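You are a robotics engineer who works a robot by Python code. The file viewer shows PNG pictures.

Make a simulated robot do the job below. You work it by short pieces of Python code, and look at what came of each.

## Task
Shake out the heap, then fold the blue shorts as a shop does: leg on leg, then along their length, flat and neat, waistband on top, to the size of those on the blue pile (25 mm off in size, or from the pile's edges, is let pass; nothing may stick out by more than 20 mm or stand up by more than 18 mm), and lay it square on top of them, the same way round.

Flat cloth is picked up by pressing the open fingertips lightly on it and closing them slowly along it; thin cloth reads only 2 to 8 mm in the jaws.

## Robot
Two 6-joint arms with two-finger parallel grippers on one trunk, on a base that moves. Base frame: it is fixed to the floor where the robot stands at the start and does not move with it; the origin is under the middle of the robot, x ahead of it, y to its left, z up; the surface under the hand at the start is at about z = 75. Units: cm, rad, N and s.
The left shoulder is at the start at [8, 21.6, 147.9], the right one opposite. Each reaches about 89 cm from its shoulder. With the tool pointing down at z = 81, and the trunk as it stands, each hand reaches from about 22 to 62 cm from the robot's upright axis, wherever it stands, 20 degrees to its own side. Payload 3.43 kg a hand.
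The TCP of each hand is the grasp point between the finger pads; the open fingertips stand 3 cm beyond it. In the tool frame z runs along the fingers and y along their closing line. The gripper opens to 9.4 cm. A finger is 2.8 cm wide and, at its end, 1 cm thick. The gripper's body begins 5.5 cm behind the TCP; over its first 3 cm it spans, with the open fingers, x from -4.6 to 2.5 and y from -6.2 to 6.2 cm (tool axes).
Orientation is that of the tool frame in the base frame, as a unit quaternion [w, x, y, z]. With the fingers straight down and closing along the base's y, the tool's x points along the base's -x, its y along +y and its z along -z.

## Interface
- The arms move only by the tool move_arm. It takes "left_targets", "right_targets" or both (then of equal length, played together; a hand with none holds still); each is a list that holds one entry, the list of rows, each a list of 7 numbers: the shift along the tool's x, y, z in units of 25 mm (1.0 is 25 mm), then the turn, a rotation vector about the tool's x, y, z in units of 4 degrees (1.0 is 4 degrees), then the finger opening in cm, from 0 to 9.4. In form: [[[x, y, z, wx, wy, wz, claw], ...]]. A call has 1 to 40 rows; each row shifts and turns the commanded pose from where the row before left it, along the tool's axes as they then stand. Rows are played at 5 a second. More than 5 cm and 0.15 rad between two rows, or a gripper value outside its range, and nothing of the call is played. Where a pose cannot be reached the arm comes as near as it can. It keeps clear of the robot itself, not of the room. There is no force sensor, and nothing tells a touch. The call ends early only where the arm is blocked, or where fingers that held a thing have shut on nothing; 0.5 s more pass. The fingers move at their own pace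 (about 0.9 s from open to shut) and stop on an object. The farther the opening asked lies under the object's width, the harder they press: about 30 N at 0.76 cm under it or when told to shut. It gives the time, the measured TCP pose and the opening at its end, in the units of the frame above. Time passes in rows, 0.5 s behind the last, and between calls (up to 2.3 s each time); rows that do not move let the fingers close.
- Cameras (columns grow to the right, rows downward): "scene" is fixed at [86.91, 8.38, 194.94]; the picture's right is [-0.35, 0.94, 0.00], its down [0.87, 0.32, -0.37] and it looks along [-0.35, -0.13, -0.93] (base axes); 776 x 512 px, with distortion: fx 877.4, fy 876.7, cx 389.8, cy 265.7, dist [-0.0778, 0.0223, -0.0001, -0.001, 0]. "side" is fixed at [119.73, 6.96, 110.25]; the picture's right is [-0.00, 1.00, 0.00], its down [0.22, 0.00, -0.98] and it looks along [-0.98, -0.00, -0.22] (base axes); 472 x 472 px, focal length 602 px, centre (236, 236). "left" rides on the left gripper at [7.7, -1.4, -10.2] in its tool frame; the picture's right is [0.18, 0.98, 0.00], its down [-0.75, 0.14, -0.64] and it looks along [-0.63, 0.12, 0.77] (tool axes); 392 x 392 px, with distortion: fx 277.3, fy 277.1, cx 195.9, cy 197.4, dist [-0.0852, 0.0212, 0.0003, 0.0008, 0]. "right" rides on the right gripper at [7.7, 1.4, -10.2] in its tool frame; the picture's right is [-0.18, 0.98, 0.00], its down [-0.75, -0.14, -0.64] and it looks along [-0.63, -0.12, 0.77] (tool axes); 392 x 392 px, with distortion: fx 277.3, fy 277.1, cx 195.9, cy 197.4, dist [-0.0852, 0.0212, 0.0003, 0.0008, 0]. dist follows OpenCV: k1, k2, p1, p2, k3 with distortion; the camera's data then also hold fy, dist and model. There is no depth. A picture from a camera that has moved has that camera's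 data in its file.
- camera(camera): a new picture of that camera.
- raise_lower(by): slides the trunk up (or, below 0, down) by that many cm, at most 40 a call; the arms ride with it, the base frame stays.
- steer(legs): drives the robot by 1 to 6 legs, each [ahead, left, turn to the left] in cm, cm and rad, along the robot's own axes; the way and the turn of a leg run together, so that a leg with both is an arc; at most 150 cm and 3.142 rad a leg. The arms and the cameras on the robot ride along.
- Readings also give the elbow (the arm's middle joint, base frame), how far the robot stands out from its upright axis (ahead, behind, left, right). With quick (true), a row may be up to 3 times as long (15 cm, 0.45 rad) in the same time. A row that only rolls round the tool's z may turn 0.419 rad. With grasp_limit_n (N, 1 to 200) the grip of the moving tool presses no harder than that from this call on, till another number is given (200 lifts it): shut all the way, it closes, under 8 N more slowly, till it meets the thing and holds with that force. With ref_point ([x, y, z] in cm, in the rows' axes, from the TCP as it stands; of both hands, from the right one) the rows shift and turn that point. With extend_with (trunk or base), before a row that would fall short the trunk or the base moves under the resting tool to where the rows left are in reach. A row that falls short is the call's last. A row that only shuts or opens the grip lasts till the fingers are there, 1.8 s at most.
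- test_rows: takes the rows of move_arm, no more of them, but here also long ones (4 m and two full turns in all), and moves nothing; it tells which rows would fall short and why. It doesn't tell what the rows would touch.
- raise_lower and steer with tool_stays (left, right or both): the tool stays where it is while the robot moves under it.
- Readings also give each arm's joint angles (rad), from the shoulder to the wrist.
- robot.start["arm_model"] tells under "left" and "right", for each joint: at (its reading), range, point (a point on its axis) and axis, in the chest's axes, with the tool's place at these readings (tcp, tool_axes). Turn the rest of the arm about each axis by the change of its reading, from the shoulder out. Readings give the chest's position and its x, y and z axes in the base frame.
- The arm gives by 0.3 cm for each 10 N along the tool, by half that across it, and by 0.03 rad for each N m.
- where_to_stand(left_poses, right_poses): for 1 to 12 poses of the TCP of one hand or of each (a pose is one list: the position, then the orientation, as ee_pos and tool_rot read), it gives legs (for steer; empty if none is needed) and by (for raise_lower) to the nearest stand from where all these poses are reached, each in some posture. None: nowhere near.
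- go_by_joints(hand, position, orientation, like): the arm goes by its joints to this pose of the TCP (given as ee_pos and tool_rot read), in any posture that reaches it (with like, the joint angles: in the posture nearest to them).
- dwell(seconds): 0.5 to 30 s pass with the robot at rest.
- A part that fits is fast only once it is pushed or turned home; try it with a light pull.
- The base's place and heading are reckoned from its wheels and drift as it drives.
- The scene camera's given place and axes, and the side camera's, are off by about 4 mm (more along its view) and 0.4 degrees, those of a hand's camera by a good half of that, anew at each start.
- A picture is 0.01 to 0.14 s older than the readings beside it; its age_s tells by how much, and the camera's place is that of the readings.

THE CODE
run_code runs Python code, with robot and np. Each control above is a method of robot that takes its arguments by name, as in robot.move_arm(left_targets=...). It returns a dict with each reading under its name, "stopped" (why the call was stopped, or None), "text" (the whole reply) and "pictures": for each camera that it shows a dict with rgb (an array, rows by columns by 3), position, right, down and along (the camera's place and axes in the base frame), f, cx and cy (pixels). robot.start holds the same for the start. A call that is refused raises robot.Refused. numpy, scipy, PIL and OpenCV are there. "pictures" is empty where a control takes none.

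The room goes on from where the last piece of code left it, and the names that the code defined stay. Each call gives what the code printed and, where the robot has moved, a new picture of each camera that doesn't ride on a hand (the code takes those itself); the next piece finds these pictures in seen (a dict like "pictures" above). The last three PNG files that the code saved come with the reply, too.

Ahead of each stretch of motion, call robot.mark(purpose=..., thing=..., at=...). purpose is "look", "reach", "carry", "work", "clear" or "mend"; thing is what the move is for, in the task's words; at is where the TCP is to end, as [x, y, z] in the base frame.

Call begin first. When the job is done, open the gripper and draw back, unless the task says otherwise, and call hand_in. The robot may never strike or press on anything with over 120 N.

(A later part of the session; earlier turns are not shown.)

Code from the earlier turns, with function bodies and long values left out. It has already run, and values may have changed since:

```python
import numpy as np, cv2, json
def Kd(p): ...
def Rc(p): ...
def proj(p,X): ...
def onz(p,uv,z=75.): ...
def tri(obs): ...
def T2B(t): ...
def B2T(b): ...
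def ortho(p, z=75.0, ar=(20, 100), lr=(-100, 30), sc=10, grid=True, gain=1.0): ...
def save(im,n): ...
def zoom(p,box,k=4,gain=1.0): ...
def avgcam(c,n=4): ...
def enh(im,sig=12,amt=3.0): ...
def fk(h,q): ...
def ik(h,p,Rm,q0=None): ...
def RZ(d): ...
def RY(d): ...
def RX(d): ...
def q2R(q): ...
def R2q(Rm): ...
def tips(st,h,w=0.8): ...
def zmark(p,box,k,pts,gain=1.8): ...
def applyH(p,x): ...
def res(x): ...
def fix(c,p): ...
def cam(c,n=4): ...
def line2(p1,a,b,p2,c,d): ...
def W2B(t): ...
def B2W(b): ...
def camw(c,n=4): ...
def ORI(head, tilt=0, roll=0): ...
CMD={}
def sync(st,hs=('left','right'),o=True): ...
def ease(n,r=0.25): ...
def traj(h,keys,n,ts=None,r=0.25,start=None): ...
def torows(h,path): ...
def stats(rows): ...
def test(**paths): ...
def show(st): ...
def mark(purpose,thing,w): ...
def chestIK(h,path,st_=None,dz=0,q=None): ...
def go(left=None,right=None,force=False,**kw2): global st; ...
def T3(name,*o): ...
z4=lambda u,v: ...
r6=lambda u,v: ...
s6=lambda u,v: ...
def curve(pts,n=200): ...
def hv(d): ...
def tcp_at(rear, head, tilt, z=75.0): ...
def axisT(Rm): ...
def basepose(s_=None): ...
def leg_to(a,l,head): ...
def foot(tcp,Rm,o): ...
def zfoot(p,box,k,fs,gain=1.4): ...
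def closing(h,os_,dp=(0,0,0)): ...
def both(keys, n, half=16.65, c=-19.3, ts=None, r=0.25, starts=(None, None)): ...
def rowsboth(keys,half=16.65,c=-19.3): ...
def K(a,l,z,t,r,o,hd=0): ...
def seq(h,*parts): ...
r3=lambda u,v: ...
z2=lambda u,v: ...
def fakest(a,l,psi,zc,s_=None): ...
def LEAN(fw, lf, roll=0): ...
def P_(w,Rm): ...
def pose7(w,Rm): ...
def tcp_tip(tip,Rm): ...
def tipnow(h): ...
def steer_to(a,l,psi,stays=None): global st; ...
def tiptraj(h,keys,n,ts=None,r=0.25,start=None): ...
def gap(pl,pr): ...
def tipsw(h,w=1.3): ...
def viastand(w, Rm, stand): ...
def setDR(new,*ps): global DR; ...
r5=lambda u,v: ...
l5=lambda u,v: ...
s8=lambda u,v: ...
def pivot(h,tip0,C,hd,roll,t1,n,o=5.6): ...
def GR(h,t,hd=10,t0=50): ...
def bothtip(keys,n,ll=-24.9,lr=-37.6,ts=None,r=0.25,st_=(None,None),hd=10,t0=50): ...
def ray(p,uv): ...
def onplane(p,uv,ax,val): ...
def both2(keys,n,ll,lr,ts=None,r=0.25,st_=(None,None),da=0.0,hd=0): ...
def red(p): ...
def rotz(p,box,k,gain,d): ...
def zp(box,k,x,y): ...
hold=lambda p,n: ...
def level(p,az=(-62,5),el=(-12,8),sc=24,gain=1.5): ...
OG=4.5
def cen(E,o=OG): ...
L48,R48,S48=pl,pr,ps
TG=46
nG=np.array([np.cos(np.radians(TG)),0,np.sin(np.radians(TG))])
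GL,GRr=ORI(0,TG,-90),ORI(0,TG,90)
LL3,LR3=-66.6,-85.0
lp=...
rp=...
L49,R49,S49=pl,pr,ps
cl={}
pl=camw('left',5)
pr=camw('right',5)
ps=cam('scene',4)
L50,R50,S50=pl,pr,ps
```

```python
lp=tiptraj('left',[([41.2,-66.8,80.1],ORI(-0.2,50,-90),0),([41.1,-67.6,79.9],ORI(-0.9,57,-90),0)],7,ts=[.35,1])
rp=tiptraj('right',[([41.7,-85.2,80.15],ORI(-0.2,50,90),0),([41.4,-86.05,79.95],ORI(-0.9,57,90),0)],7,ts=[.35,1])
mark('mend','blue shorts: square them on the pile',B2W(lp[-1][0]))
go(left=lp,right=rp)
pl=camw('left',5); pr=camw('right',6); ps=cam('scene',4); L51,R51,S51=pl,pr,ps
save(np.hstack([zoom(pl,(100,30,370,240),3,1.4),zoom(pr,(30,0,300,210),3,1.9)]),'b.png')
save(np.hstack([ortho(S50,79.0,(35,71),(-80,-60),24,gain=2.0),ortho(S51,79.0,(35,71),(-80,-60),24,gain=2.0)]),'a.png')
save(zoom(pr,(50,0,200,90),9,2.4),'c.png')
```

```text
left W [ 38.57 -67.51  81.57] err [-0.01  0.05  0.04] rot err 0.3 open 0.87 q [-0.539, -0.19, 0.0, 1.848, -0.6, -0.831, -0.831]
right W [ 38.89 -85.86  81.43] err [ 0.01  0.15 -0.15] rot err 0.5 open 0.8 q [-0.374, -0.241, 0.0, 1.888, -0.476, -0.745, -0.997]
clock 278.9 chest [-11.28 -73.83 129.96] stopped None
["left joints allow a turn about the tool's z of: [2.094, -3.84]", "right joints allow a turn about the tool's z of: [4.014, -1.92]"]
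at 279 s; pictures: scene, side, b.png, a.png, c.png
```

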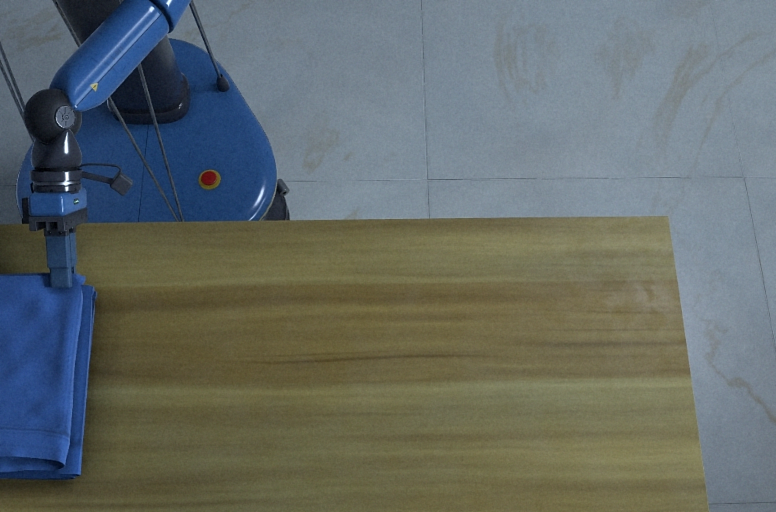

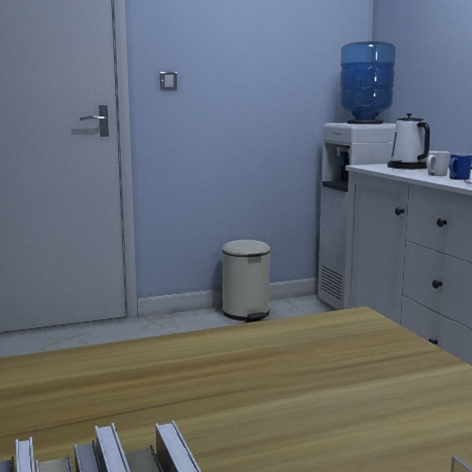

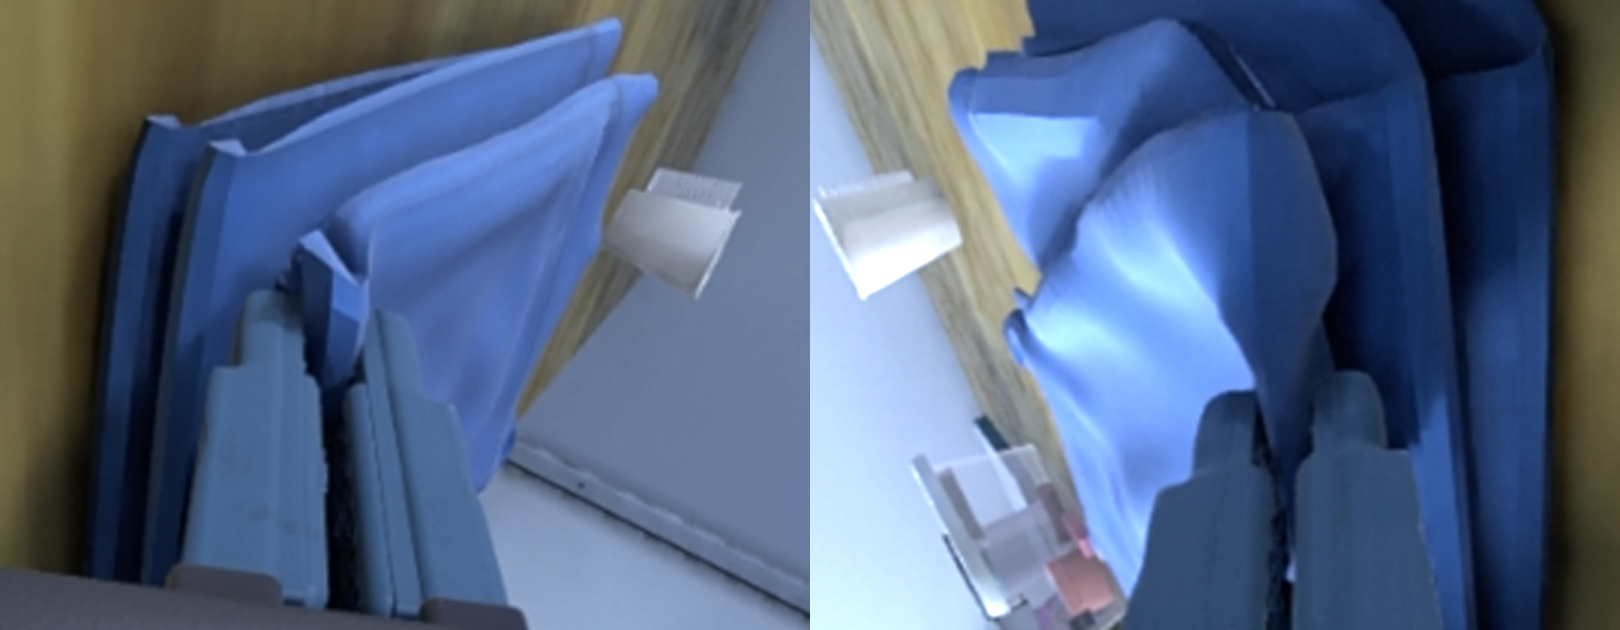

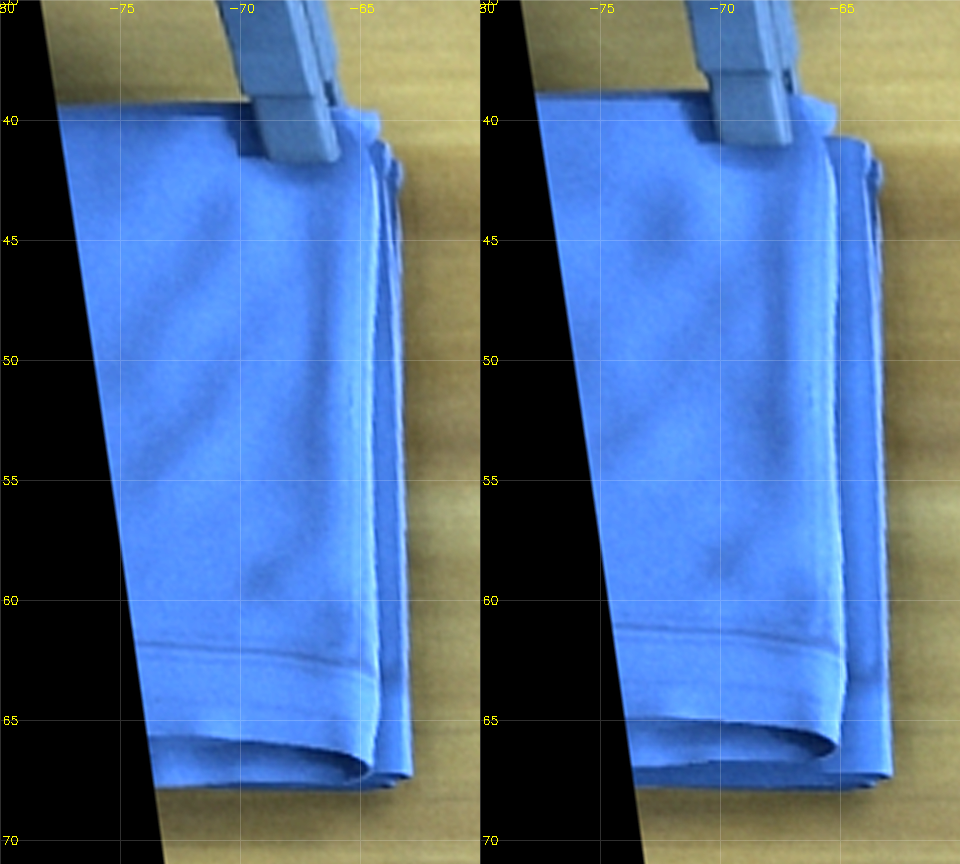

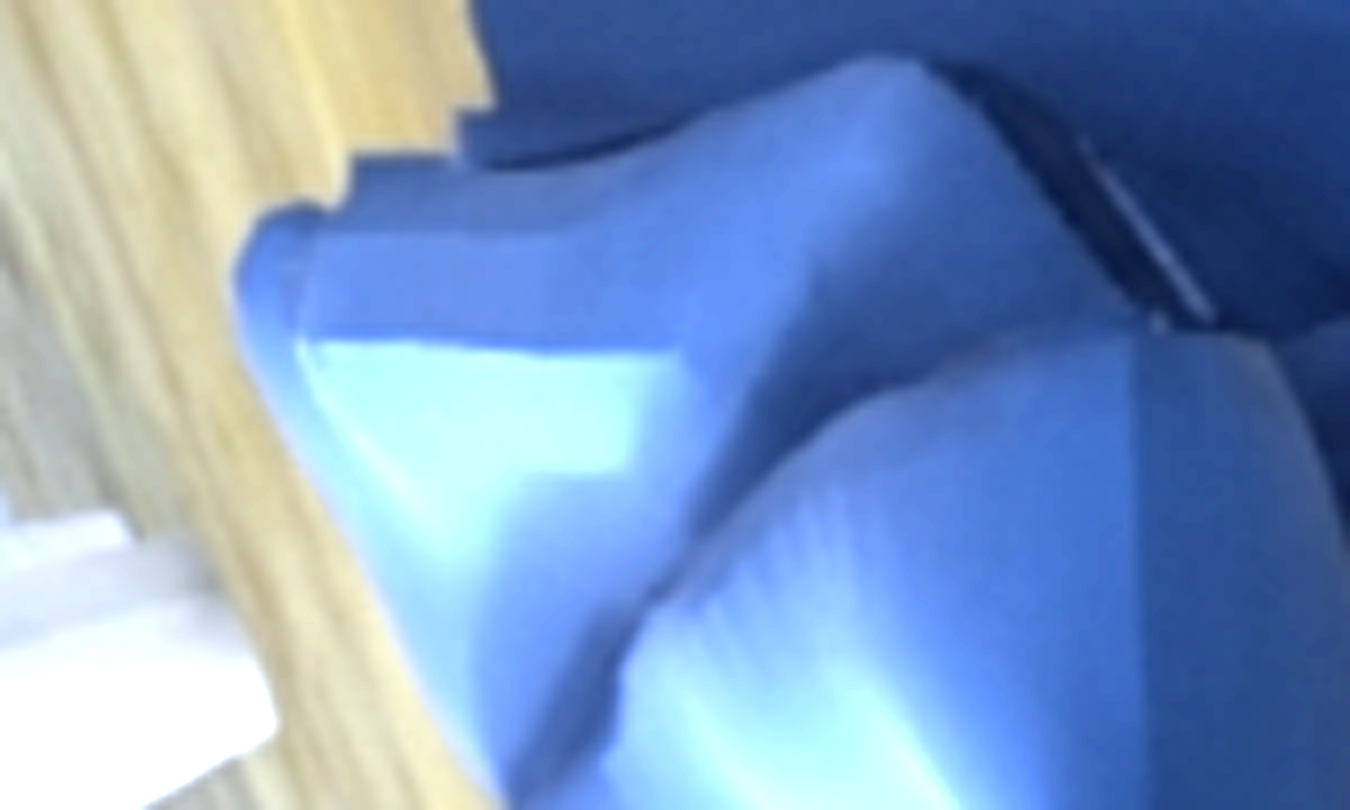

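```python
def hemcmp(p,box,k,mine,pile):
    print('pile',onplane(p,[zp(box,k,*pile)],0,60.05),'mine',[onplane(p,[zp(box,k,*mine)],0,a)[0].round(2).tolist() for a in (59,60)])
hemcmp(R51,(50,0),9,(352,157),(457,112))
hemcmp(R48,(60,0),3,(882-810,75),(914-810,60))
T3('far-left',(L51,zp((100,30),3,657,77)),(S51,[66.3,467]))
```

```text
pile [[ 60.05 -92.69  76.79]] mine [[59.0, -92.58, 78.27], [60.0, -92.56, 78.03]]
pile [[ 60.05 -92.65  76.77]] mine [[59.0, -92.55, 78.27], [60.0, -92.5, 77.99]]
far-left [ 66.38 -64.81  79.45] [0.15, 0.15]
at 279 s; pictures: none, as the robot has not moved
```

```python
lp=tiptraj('left',[([41.15,-67.6,79.9],ORI(-4.2,57,-90),0)],5)
rp=tiptraj('right',[([40.35,-86.0,79.95],ORI(-4.2,57,90),0)],5)
go(left=lp,right=rp)
pl=camw('left',5); pr=camw('right',6); ps=cam('scene',4); L52,R52,S52=pl,pr,ps
save(np.hstack([zoom(pl,(100,30,370,240),3,1.4),zoom(pr,(30,0,300,210),3,1.9)]),'b.png')
save(np.hstack([ortho(S51,79.0,(35,71),(-80,-60),24,gain=2.0),ortho(S52,79.0,(35,71),(-80,-60),24,gain=2.0)]),'a.png')
save(zoom(pr,(50,0,200,90),9,2.4),'c.png')
```

```text
left W [ 38.58 -67.38  81.48] err [-0.06  0.04 -0.05] rot err 0.1 open 0.84 q [-0.508, -0.202, 0.0, 1.857, -0.532, -0.78, -0.923]
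right W [ 37.87 -85.71  81.48] err [ 0.03  0.1  -0.1 ] rot err 0.3 open 0.84 q [-0.431, -0.253, 0.0, 1.899, -0.597, -0.803, -0.845]
clock 280.3 chest [-11.25 -73.83 129.96] stopped None
["left joints allow a turn about the tool's z of: [2.094, -3.84]", "right joints allow a turn about the tool's z of: [3.84, -2.094]"]
at 280 s; pictures: scene, side, b.png, a.png, c.png
```

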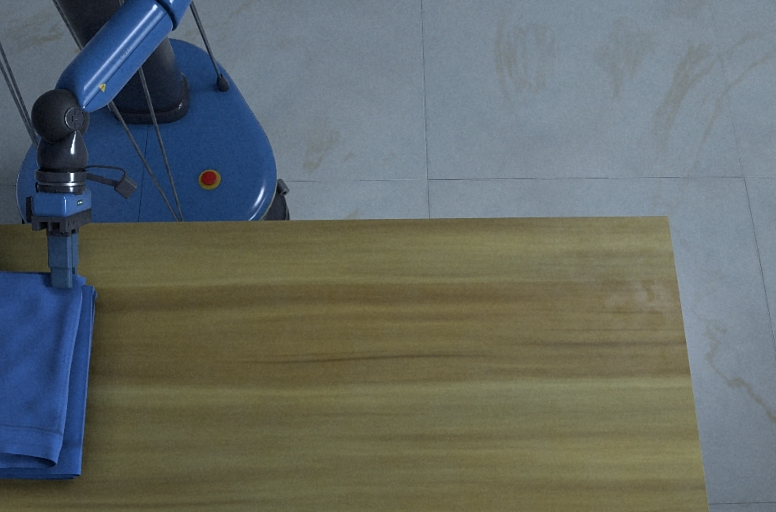

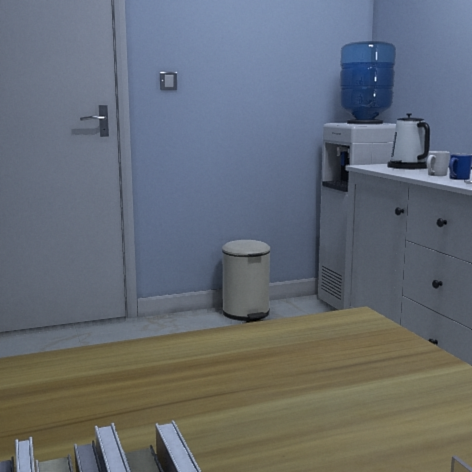

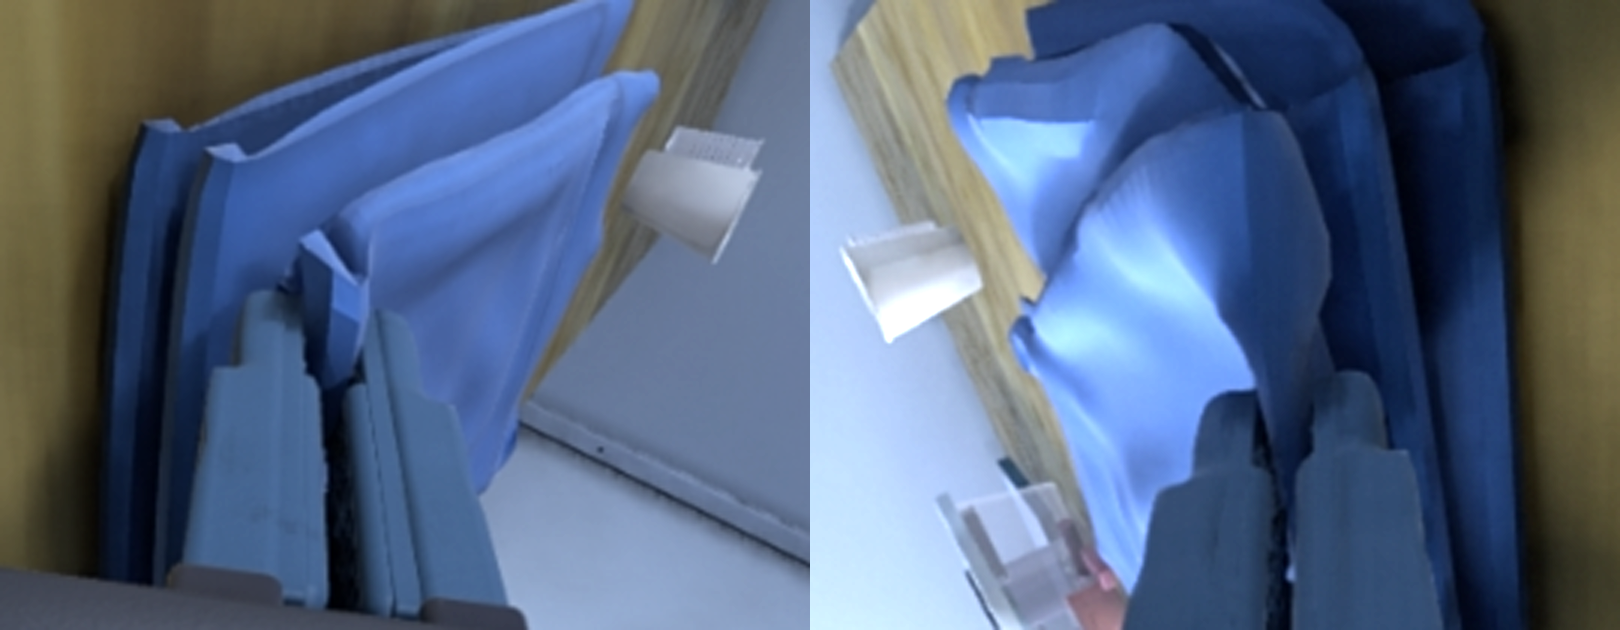

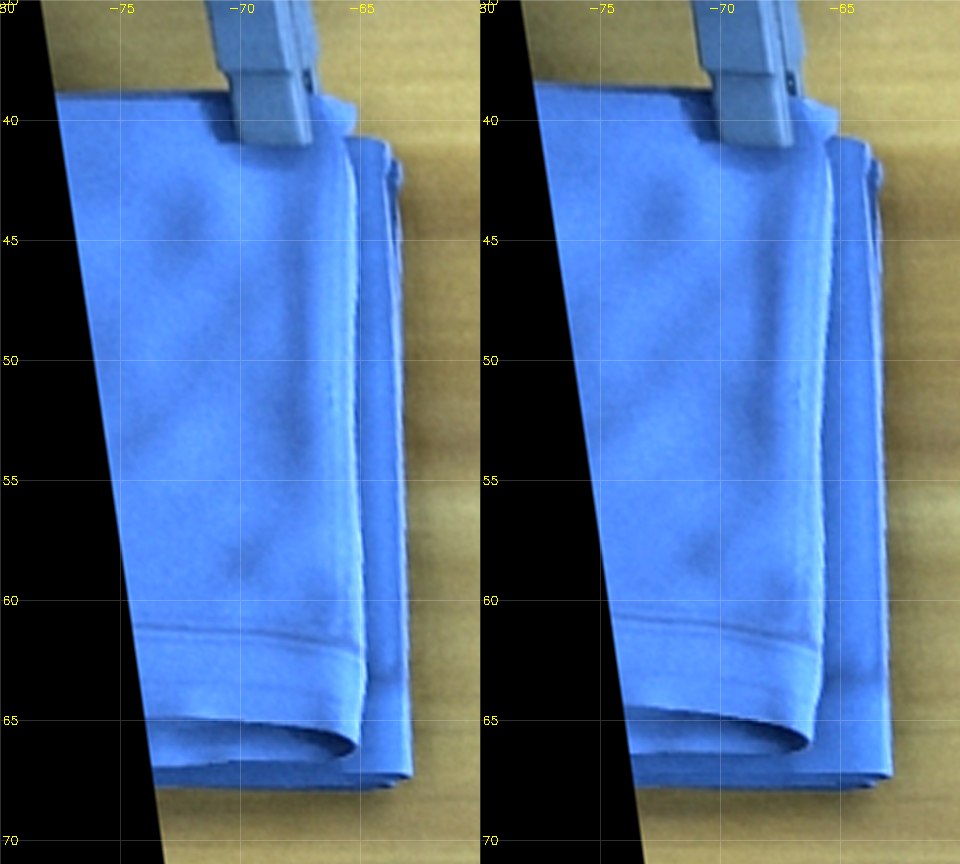

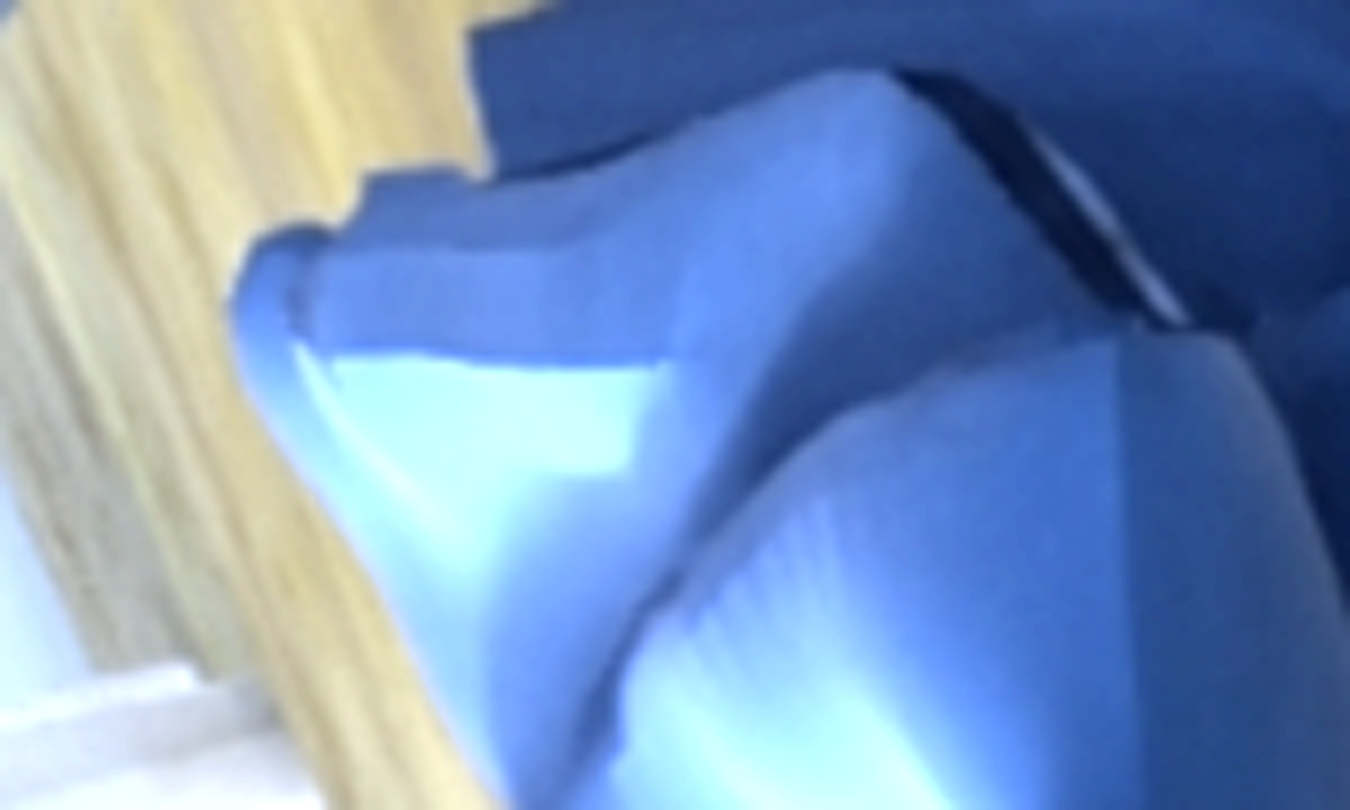

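```python
p=R52; box=(50,0)
print('pile outer',onplane(p,[zp(box,9,470,35)],0,58.7),'mine',[onplane(p,[zp(box,9,366,175)],0,a)[0].round(2).tolist() for a in (57.5,58.5,59.5)])
T3('far-left',(L52,zp((100,30),3,658,74)),(S52,[58.8,465]))
T3('near-left',(L52,zp((100,30),3,320,231)),(S52,[85,279]))
print(onplane(S52,[[58.8,465],[85,279]],2,79.4))
save(zoom(S52,(0,260,110,490),5,1.9),'a.png')
```

```text
pile outer [[ 58.7  -94.52  76.5 ]] mine [[57.5, -93.52, 78.35], [58.5, -93.55, 78.11], [59.5, -93.58, 77.86]]
far-left [ 66.11 -65.88  79.45] [0.19, 0.19]
near-left [ 40.24 -64.7   79.9 ] [0.15, 0.15]
[[ 66.13 -65.7   79.4 ]
 [ 39.99 -65.03  79.4 ]]
at 280 s; pictures: a.png
```

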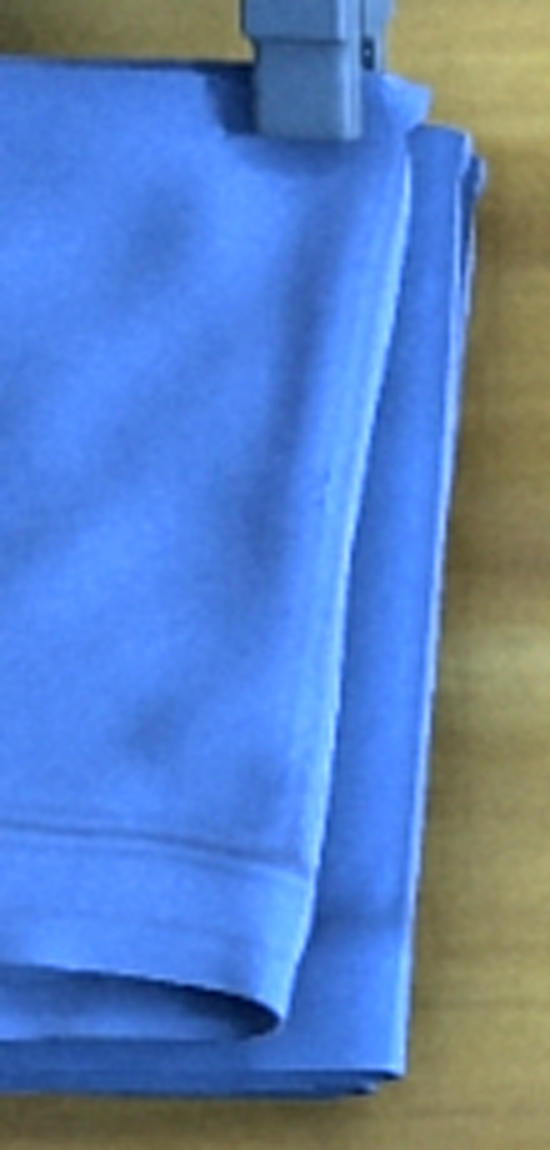

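```python
lp=tiptraj('left',[([40.45,-67.6,79.8],ORI(-2.0,57,-90),0)],4)
rp=tiptraj('right',[([40.4,-86.0,79.85],ORI(-2.0,57,90),0)],4)
go(left=lp,right=rp)
pl=camw('left',5); pr=camw('right',6); ps=cam('scene',4); L53,R53,S53=pl,pr,ps
save(np.hstack([zoom(pl,(100,30,370,240),3,1.4),zoom(pr,(30,0,300,210),3,1.9)]),'b.png')
save(np.hstack([ortho(S52,79.4,(35,71),(-80,-60),24,gain=2.0),ortho(S53,79.4,(35,71),(-80,-60),24,gain=2.0)]),'a.png')
save(zoom(pr,(50,0,200,90),9,2.4),'c.png')
```

```text
left W [ 37.97 -67.5   81.39] err [ 0.03  0.02 -0.04] rot err 0.4 open 0.87 q [-0.539, -0.209, 0.0, 1.861, -0.588, -0.81, -0.85]
right W [ 37.86 -85.85  81.29] err [-0.02  0.06 -0.19] rot err 0.3 open 0.8 q [-0.407, -0.264, 0.0, 1.901, -0.545, -0.763, -0.913]
clock 281.5 chest [-11.26 -73.85 129.96] stopped None
["left joints allow a turn about the tool's z of: [2.094, -3.84]", "right joints allow a turn about the tool's z of: [3.84, -2.094]"]
at 281 s; pictures: scene, side, b.png, a.png, c.png
```

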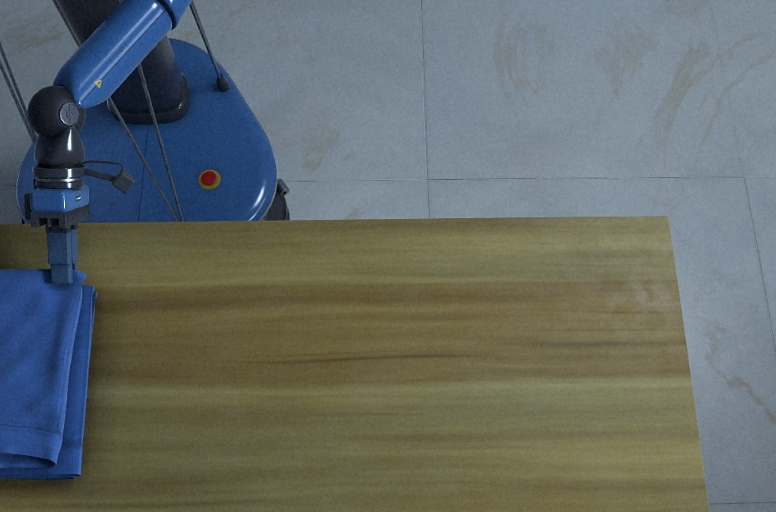

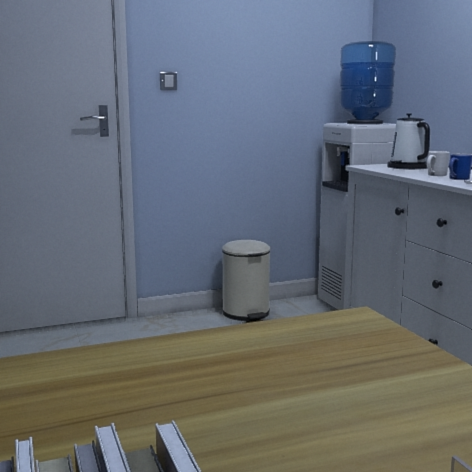

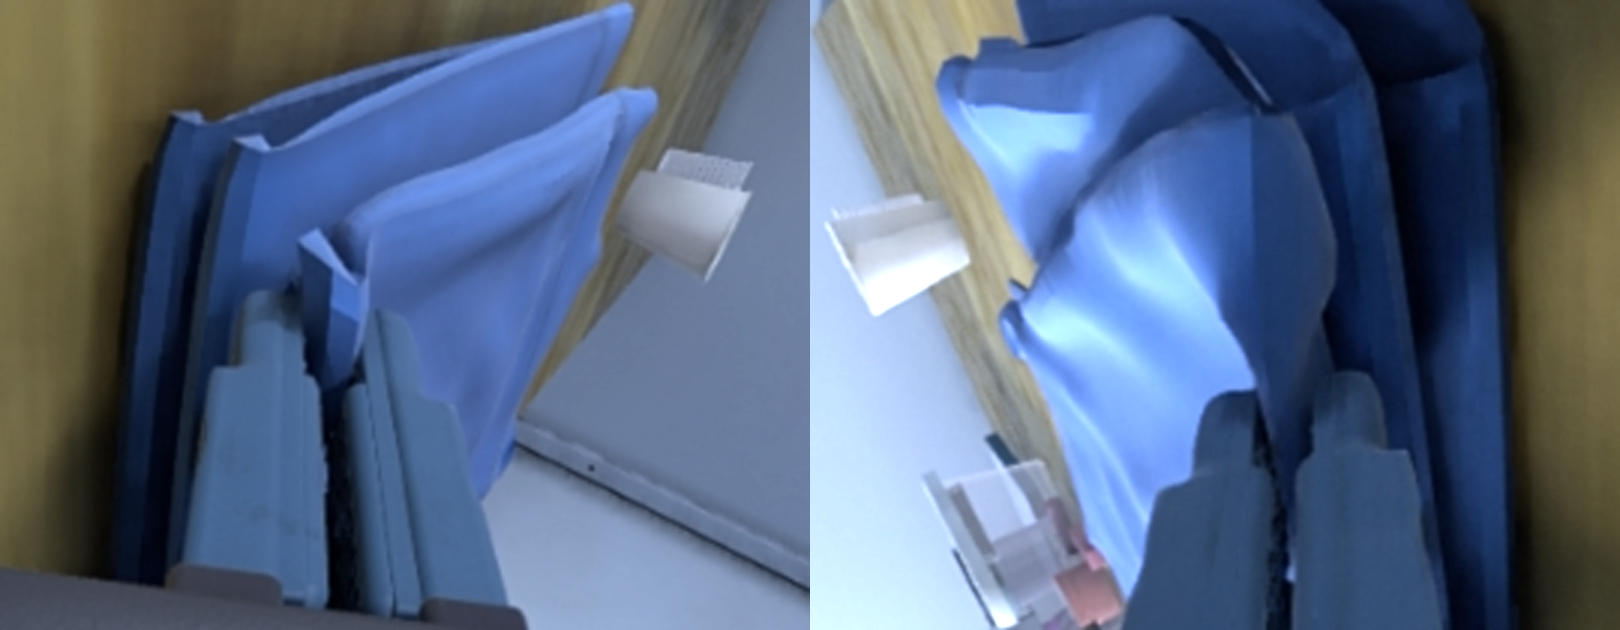

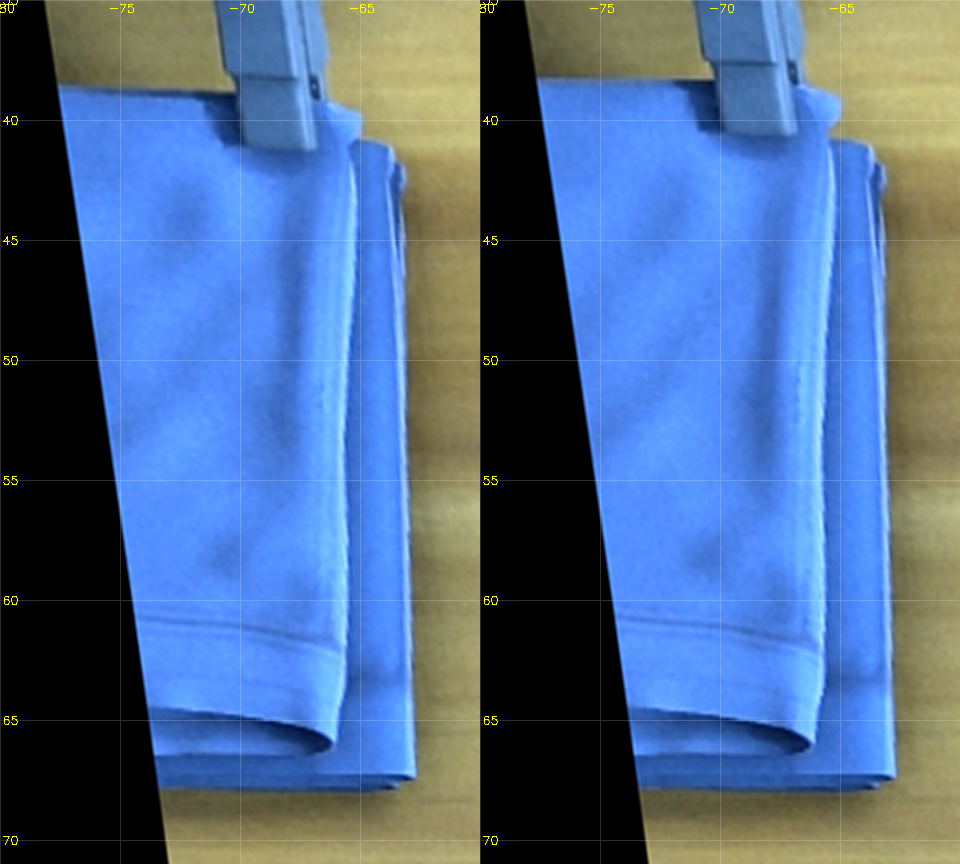

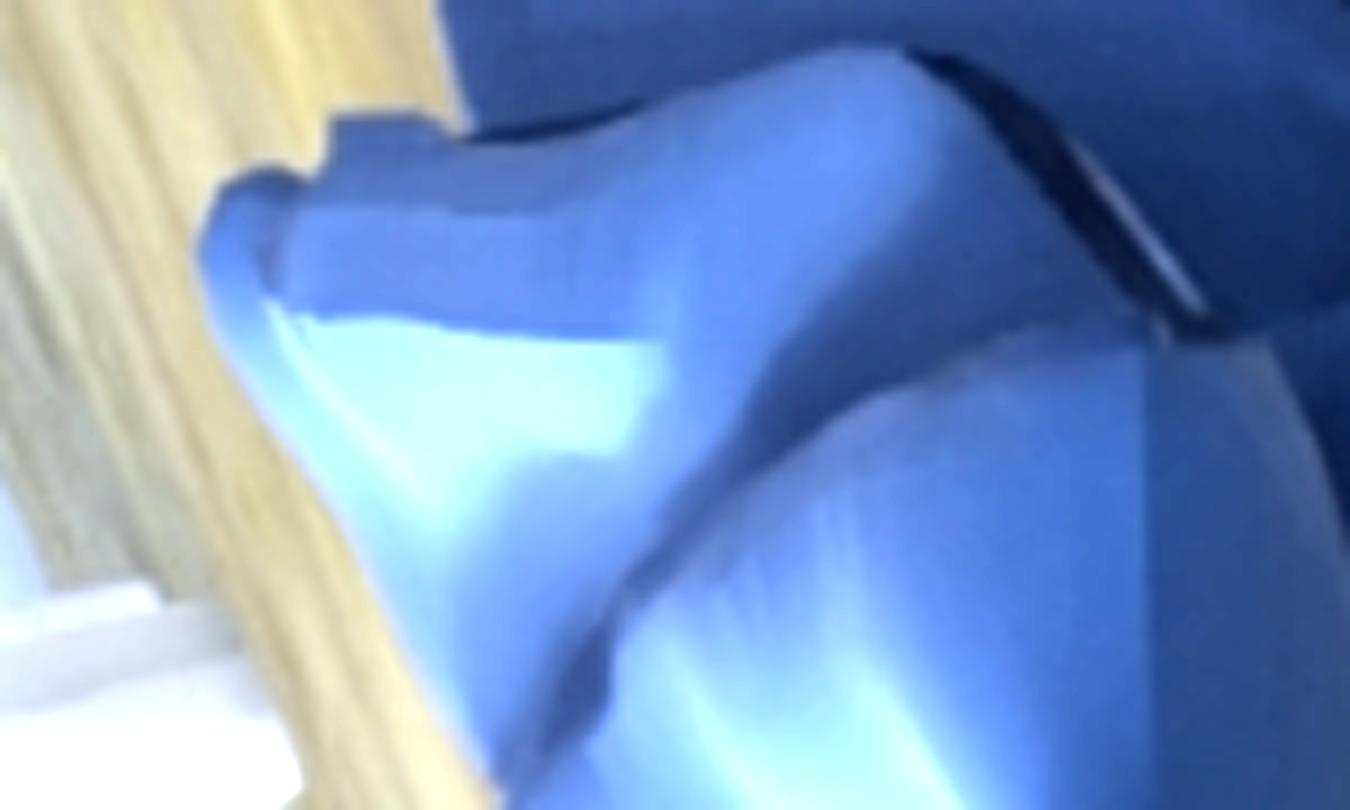

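```python
lp=tiptraj('left',[([40.5,-66.7,79.8],ORI(-2.0,57,-90),0)],4)
rp=tiptraj('right',[([40.6,-85.1,79.85],ORI(-2.0,57,90),0)],4)
go(left=lp,right=rp)
pl=camw('left',5); pr=camw('right',6); ps=cam('scene',4); L54,R54,S54=pl,pr,ps
save(np.hstack([zoom(pl,(100,30,370,240),3,1.4),zoom(pr,(30,0,300,210),3,1.9)]),'b.png')
save(np.hstack([ortho(S53,79.4,(35,71),(-80,-60),24,gain=2.0),ortho(S54,79.4,(35,71),(-80,-60),24,gain=2.0)]),'a.png')
save(zoom(pr,(50,0,200,90),9,2.4),'c.png')
print([onplane(R53,[zp((50,0),9,330,118)],0,a)[0].round(2).tolist() for a in (58,58.5)])
```

```text
left W [ 37.99 -66.7   81.38] err [ 0.01 -0.09 -0.05] rot err 0.5 open 0.87 q [-0.511, -0.22, 0.0, 1.869, -0.564, -0.792, -0.881]
right W [ 38.03 -85.03  81.36] err [-0.06 -0.02 -0.12] rot err 0.2 open 0.8 q [-0.435, -0.25, 0.0, 1.89, -0.569, -0.784, -0.881]
clock 282.5 chest [-11.27 -73.88 129.96] stopped None
["left joints allow a turn about the tool's z of: [2.094, -3.84]", "right joints allow a turn about the tool's z of: [3.84, -2.094]"]
[[58.0, -93.5, 78.24], [58.5, -93.51, 78.12]]
at 282 s; pictures: scene, side, b.png, a.png, c.png
```

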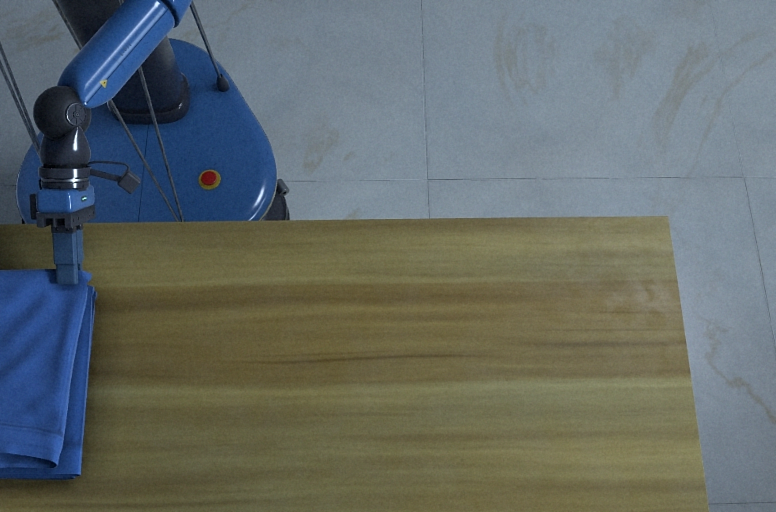

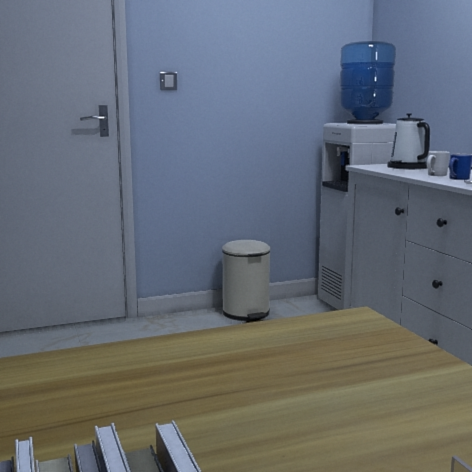

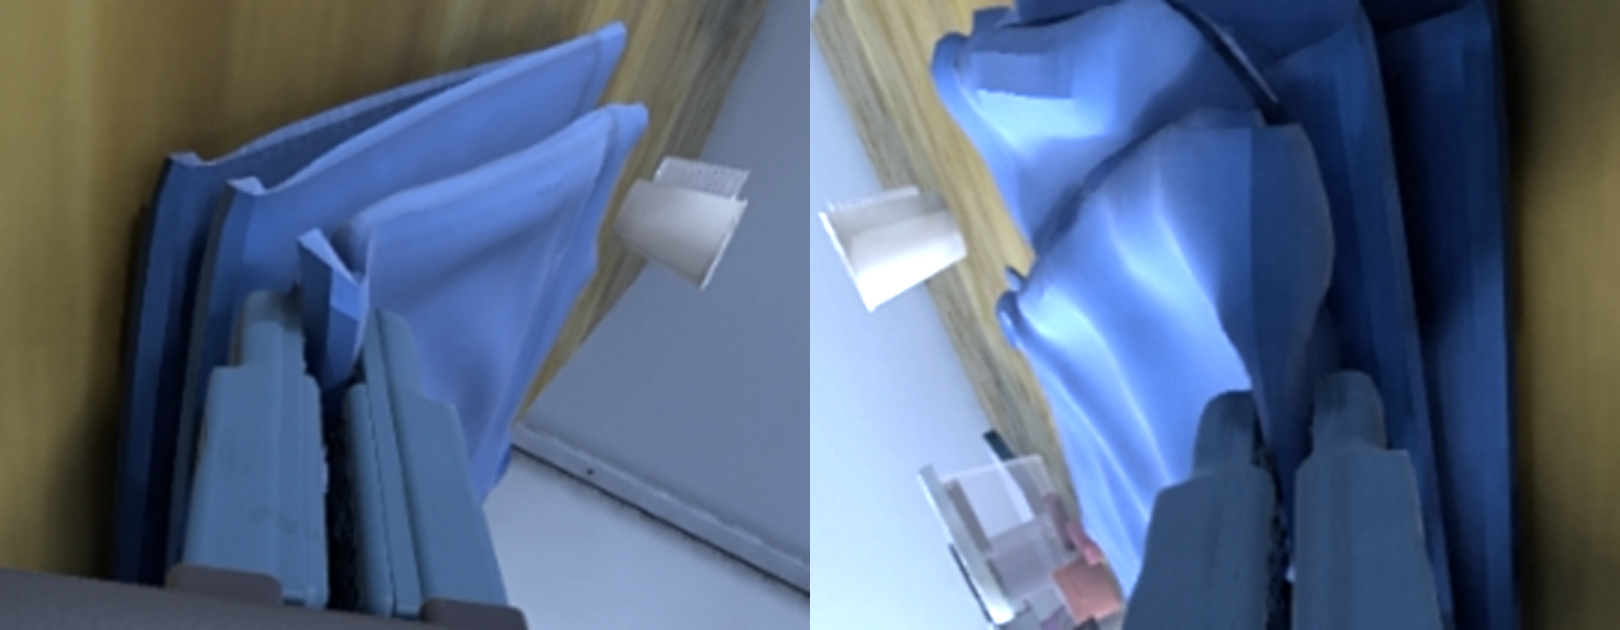

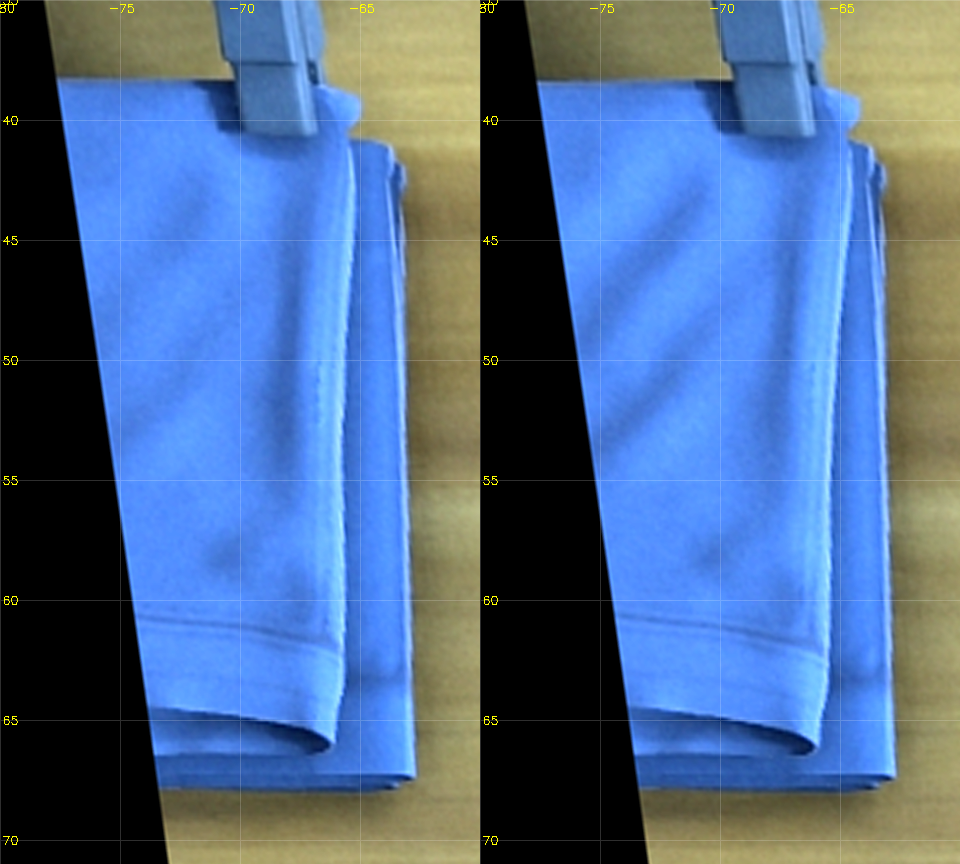

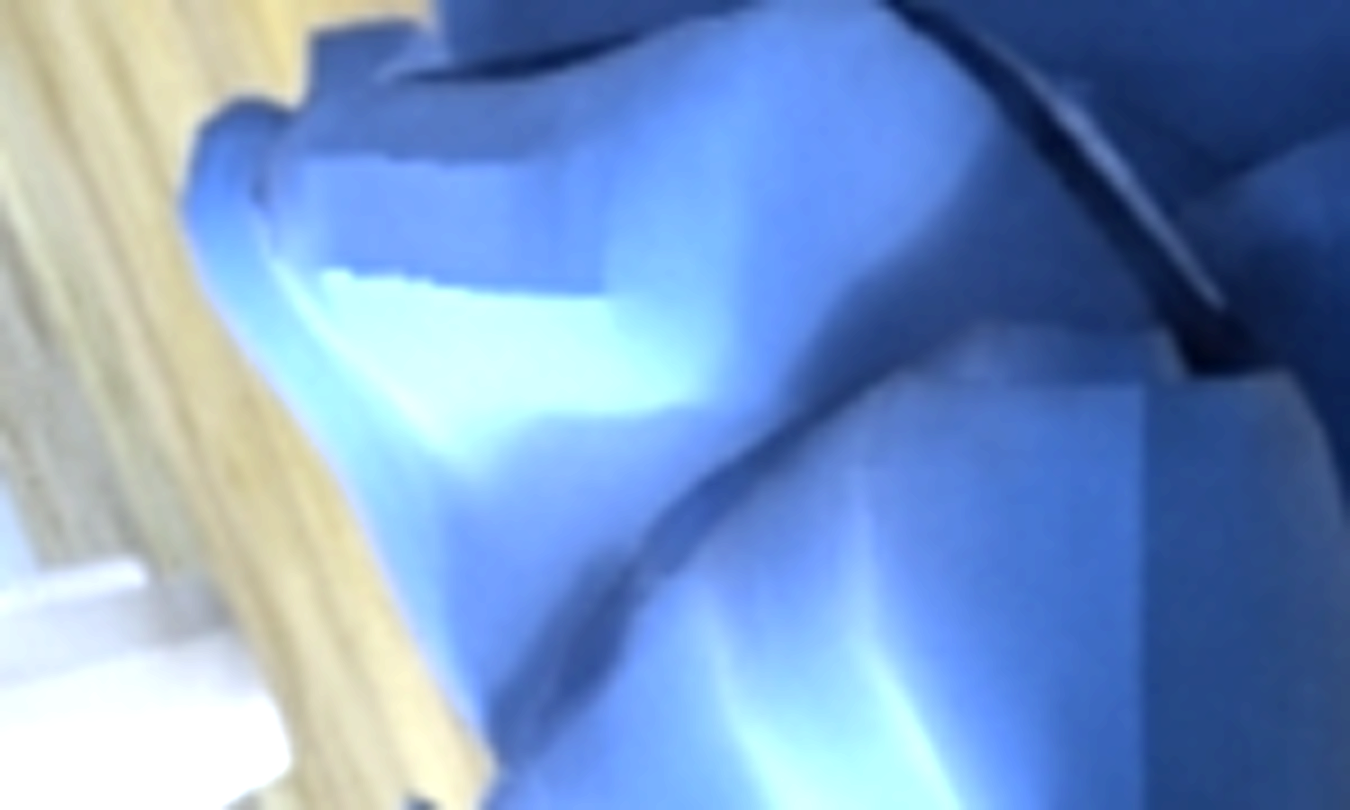

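```python
print([onplane(R54,[zp((50,0),9,310,35)],0,a)[0].round(2).tolist() for a in (58,58.5)])
rel={}
for h in('left','right'):
    p,Rm,o=CMD[h]; n_=T2B(np.array([np.cos(np.radians(57)),0,np.sin(np.radians(57))]))
    p1=p+T2B(np.array([0.35,0,-0.3]))
    rows=[(p+(p1-p)*0.5,Rm,0.0),(p1,Rm,0.0)]+[(p1+n_*d,Rm,oo) for d,oo in [(0.25,1.8),(0.8,3.1),(1.4,4.2),(1.85,4.8)]]
    q=rows[-1][0]
    rows+=[(q+T2B(np.array([da,0,dz])),Rm,4.8) for da,dz in [(-0.3,-0.05),(-1.0,-0.15),(-1.9,-0.2),(-2.8,-0.1),(-3.5,0.3),(-3.9,0.8)]]
    rel[h]=rows
mark('clear','blue shorts: let go on the pile',B2W(rel['left'][-1][0]))
go(left=rel['left'],right=rel['right'])
pl=camw('left',5); pr=camw('right',6); ps=cam('scene',4); L55,R55,S55=pl,pr,ps
save(np.hstack([zoom(pl,(100,30,370,240),3,1.4),zoom(pr,(30,0,300,210),3,1.9)]),'b.png')
save(np.hstack([ortho(S48,79.3,(35,71),(-80,-60),24,gain=2.0),ortho(S55,79.3,(35,71),(-80,-60),24,gain=2.0)]),'a.png')
save(zoom(pr,(50,0,260,130),7,2.2),'c.png')
```

```text
[[58.0, -93.43, 78.24], [58.5, -93.45, 78.12]]
left W [ 35.41 -66.51  83.41] err [-0.03  0.1  -0.08] rot err 0.2 open 4.86 q [-0.559, -0.283, 0.0, 1.986, -0.581, -0.867, -0.86]
right W [ 35.43 -84.89  83.39] err [-0.11  0.12 -0.15] rot err 0.1 open 4.79 q [-0.482, -0.314, 0.0, 2.005, -0.583, -0.852, -0.866]
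clock 285.2 chest [-11.29 -73.85 129.96] stopped None
["left joints allow a turn about the tool's z of: [2.094, -3.84]", "right joints allow a turn about the tool's z of: [3.84, -2.094]"]
at 285 s; pictures: scene, side, b.png, a.png, c.png
```

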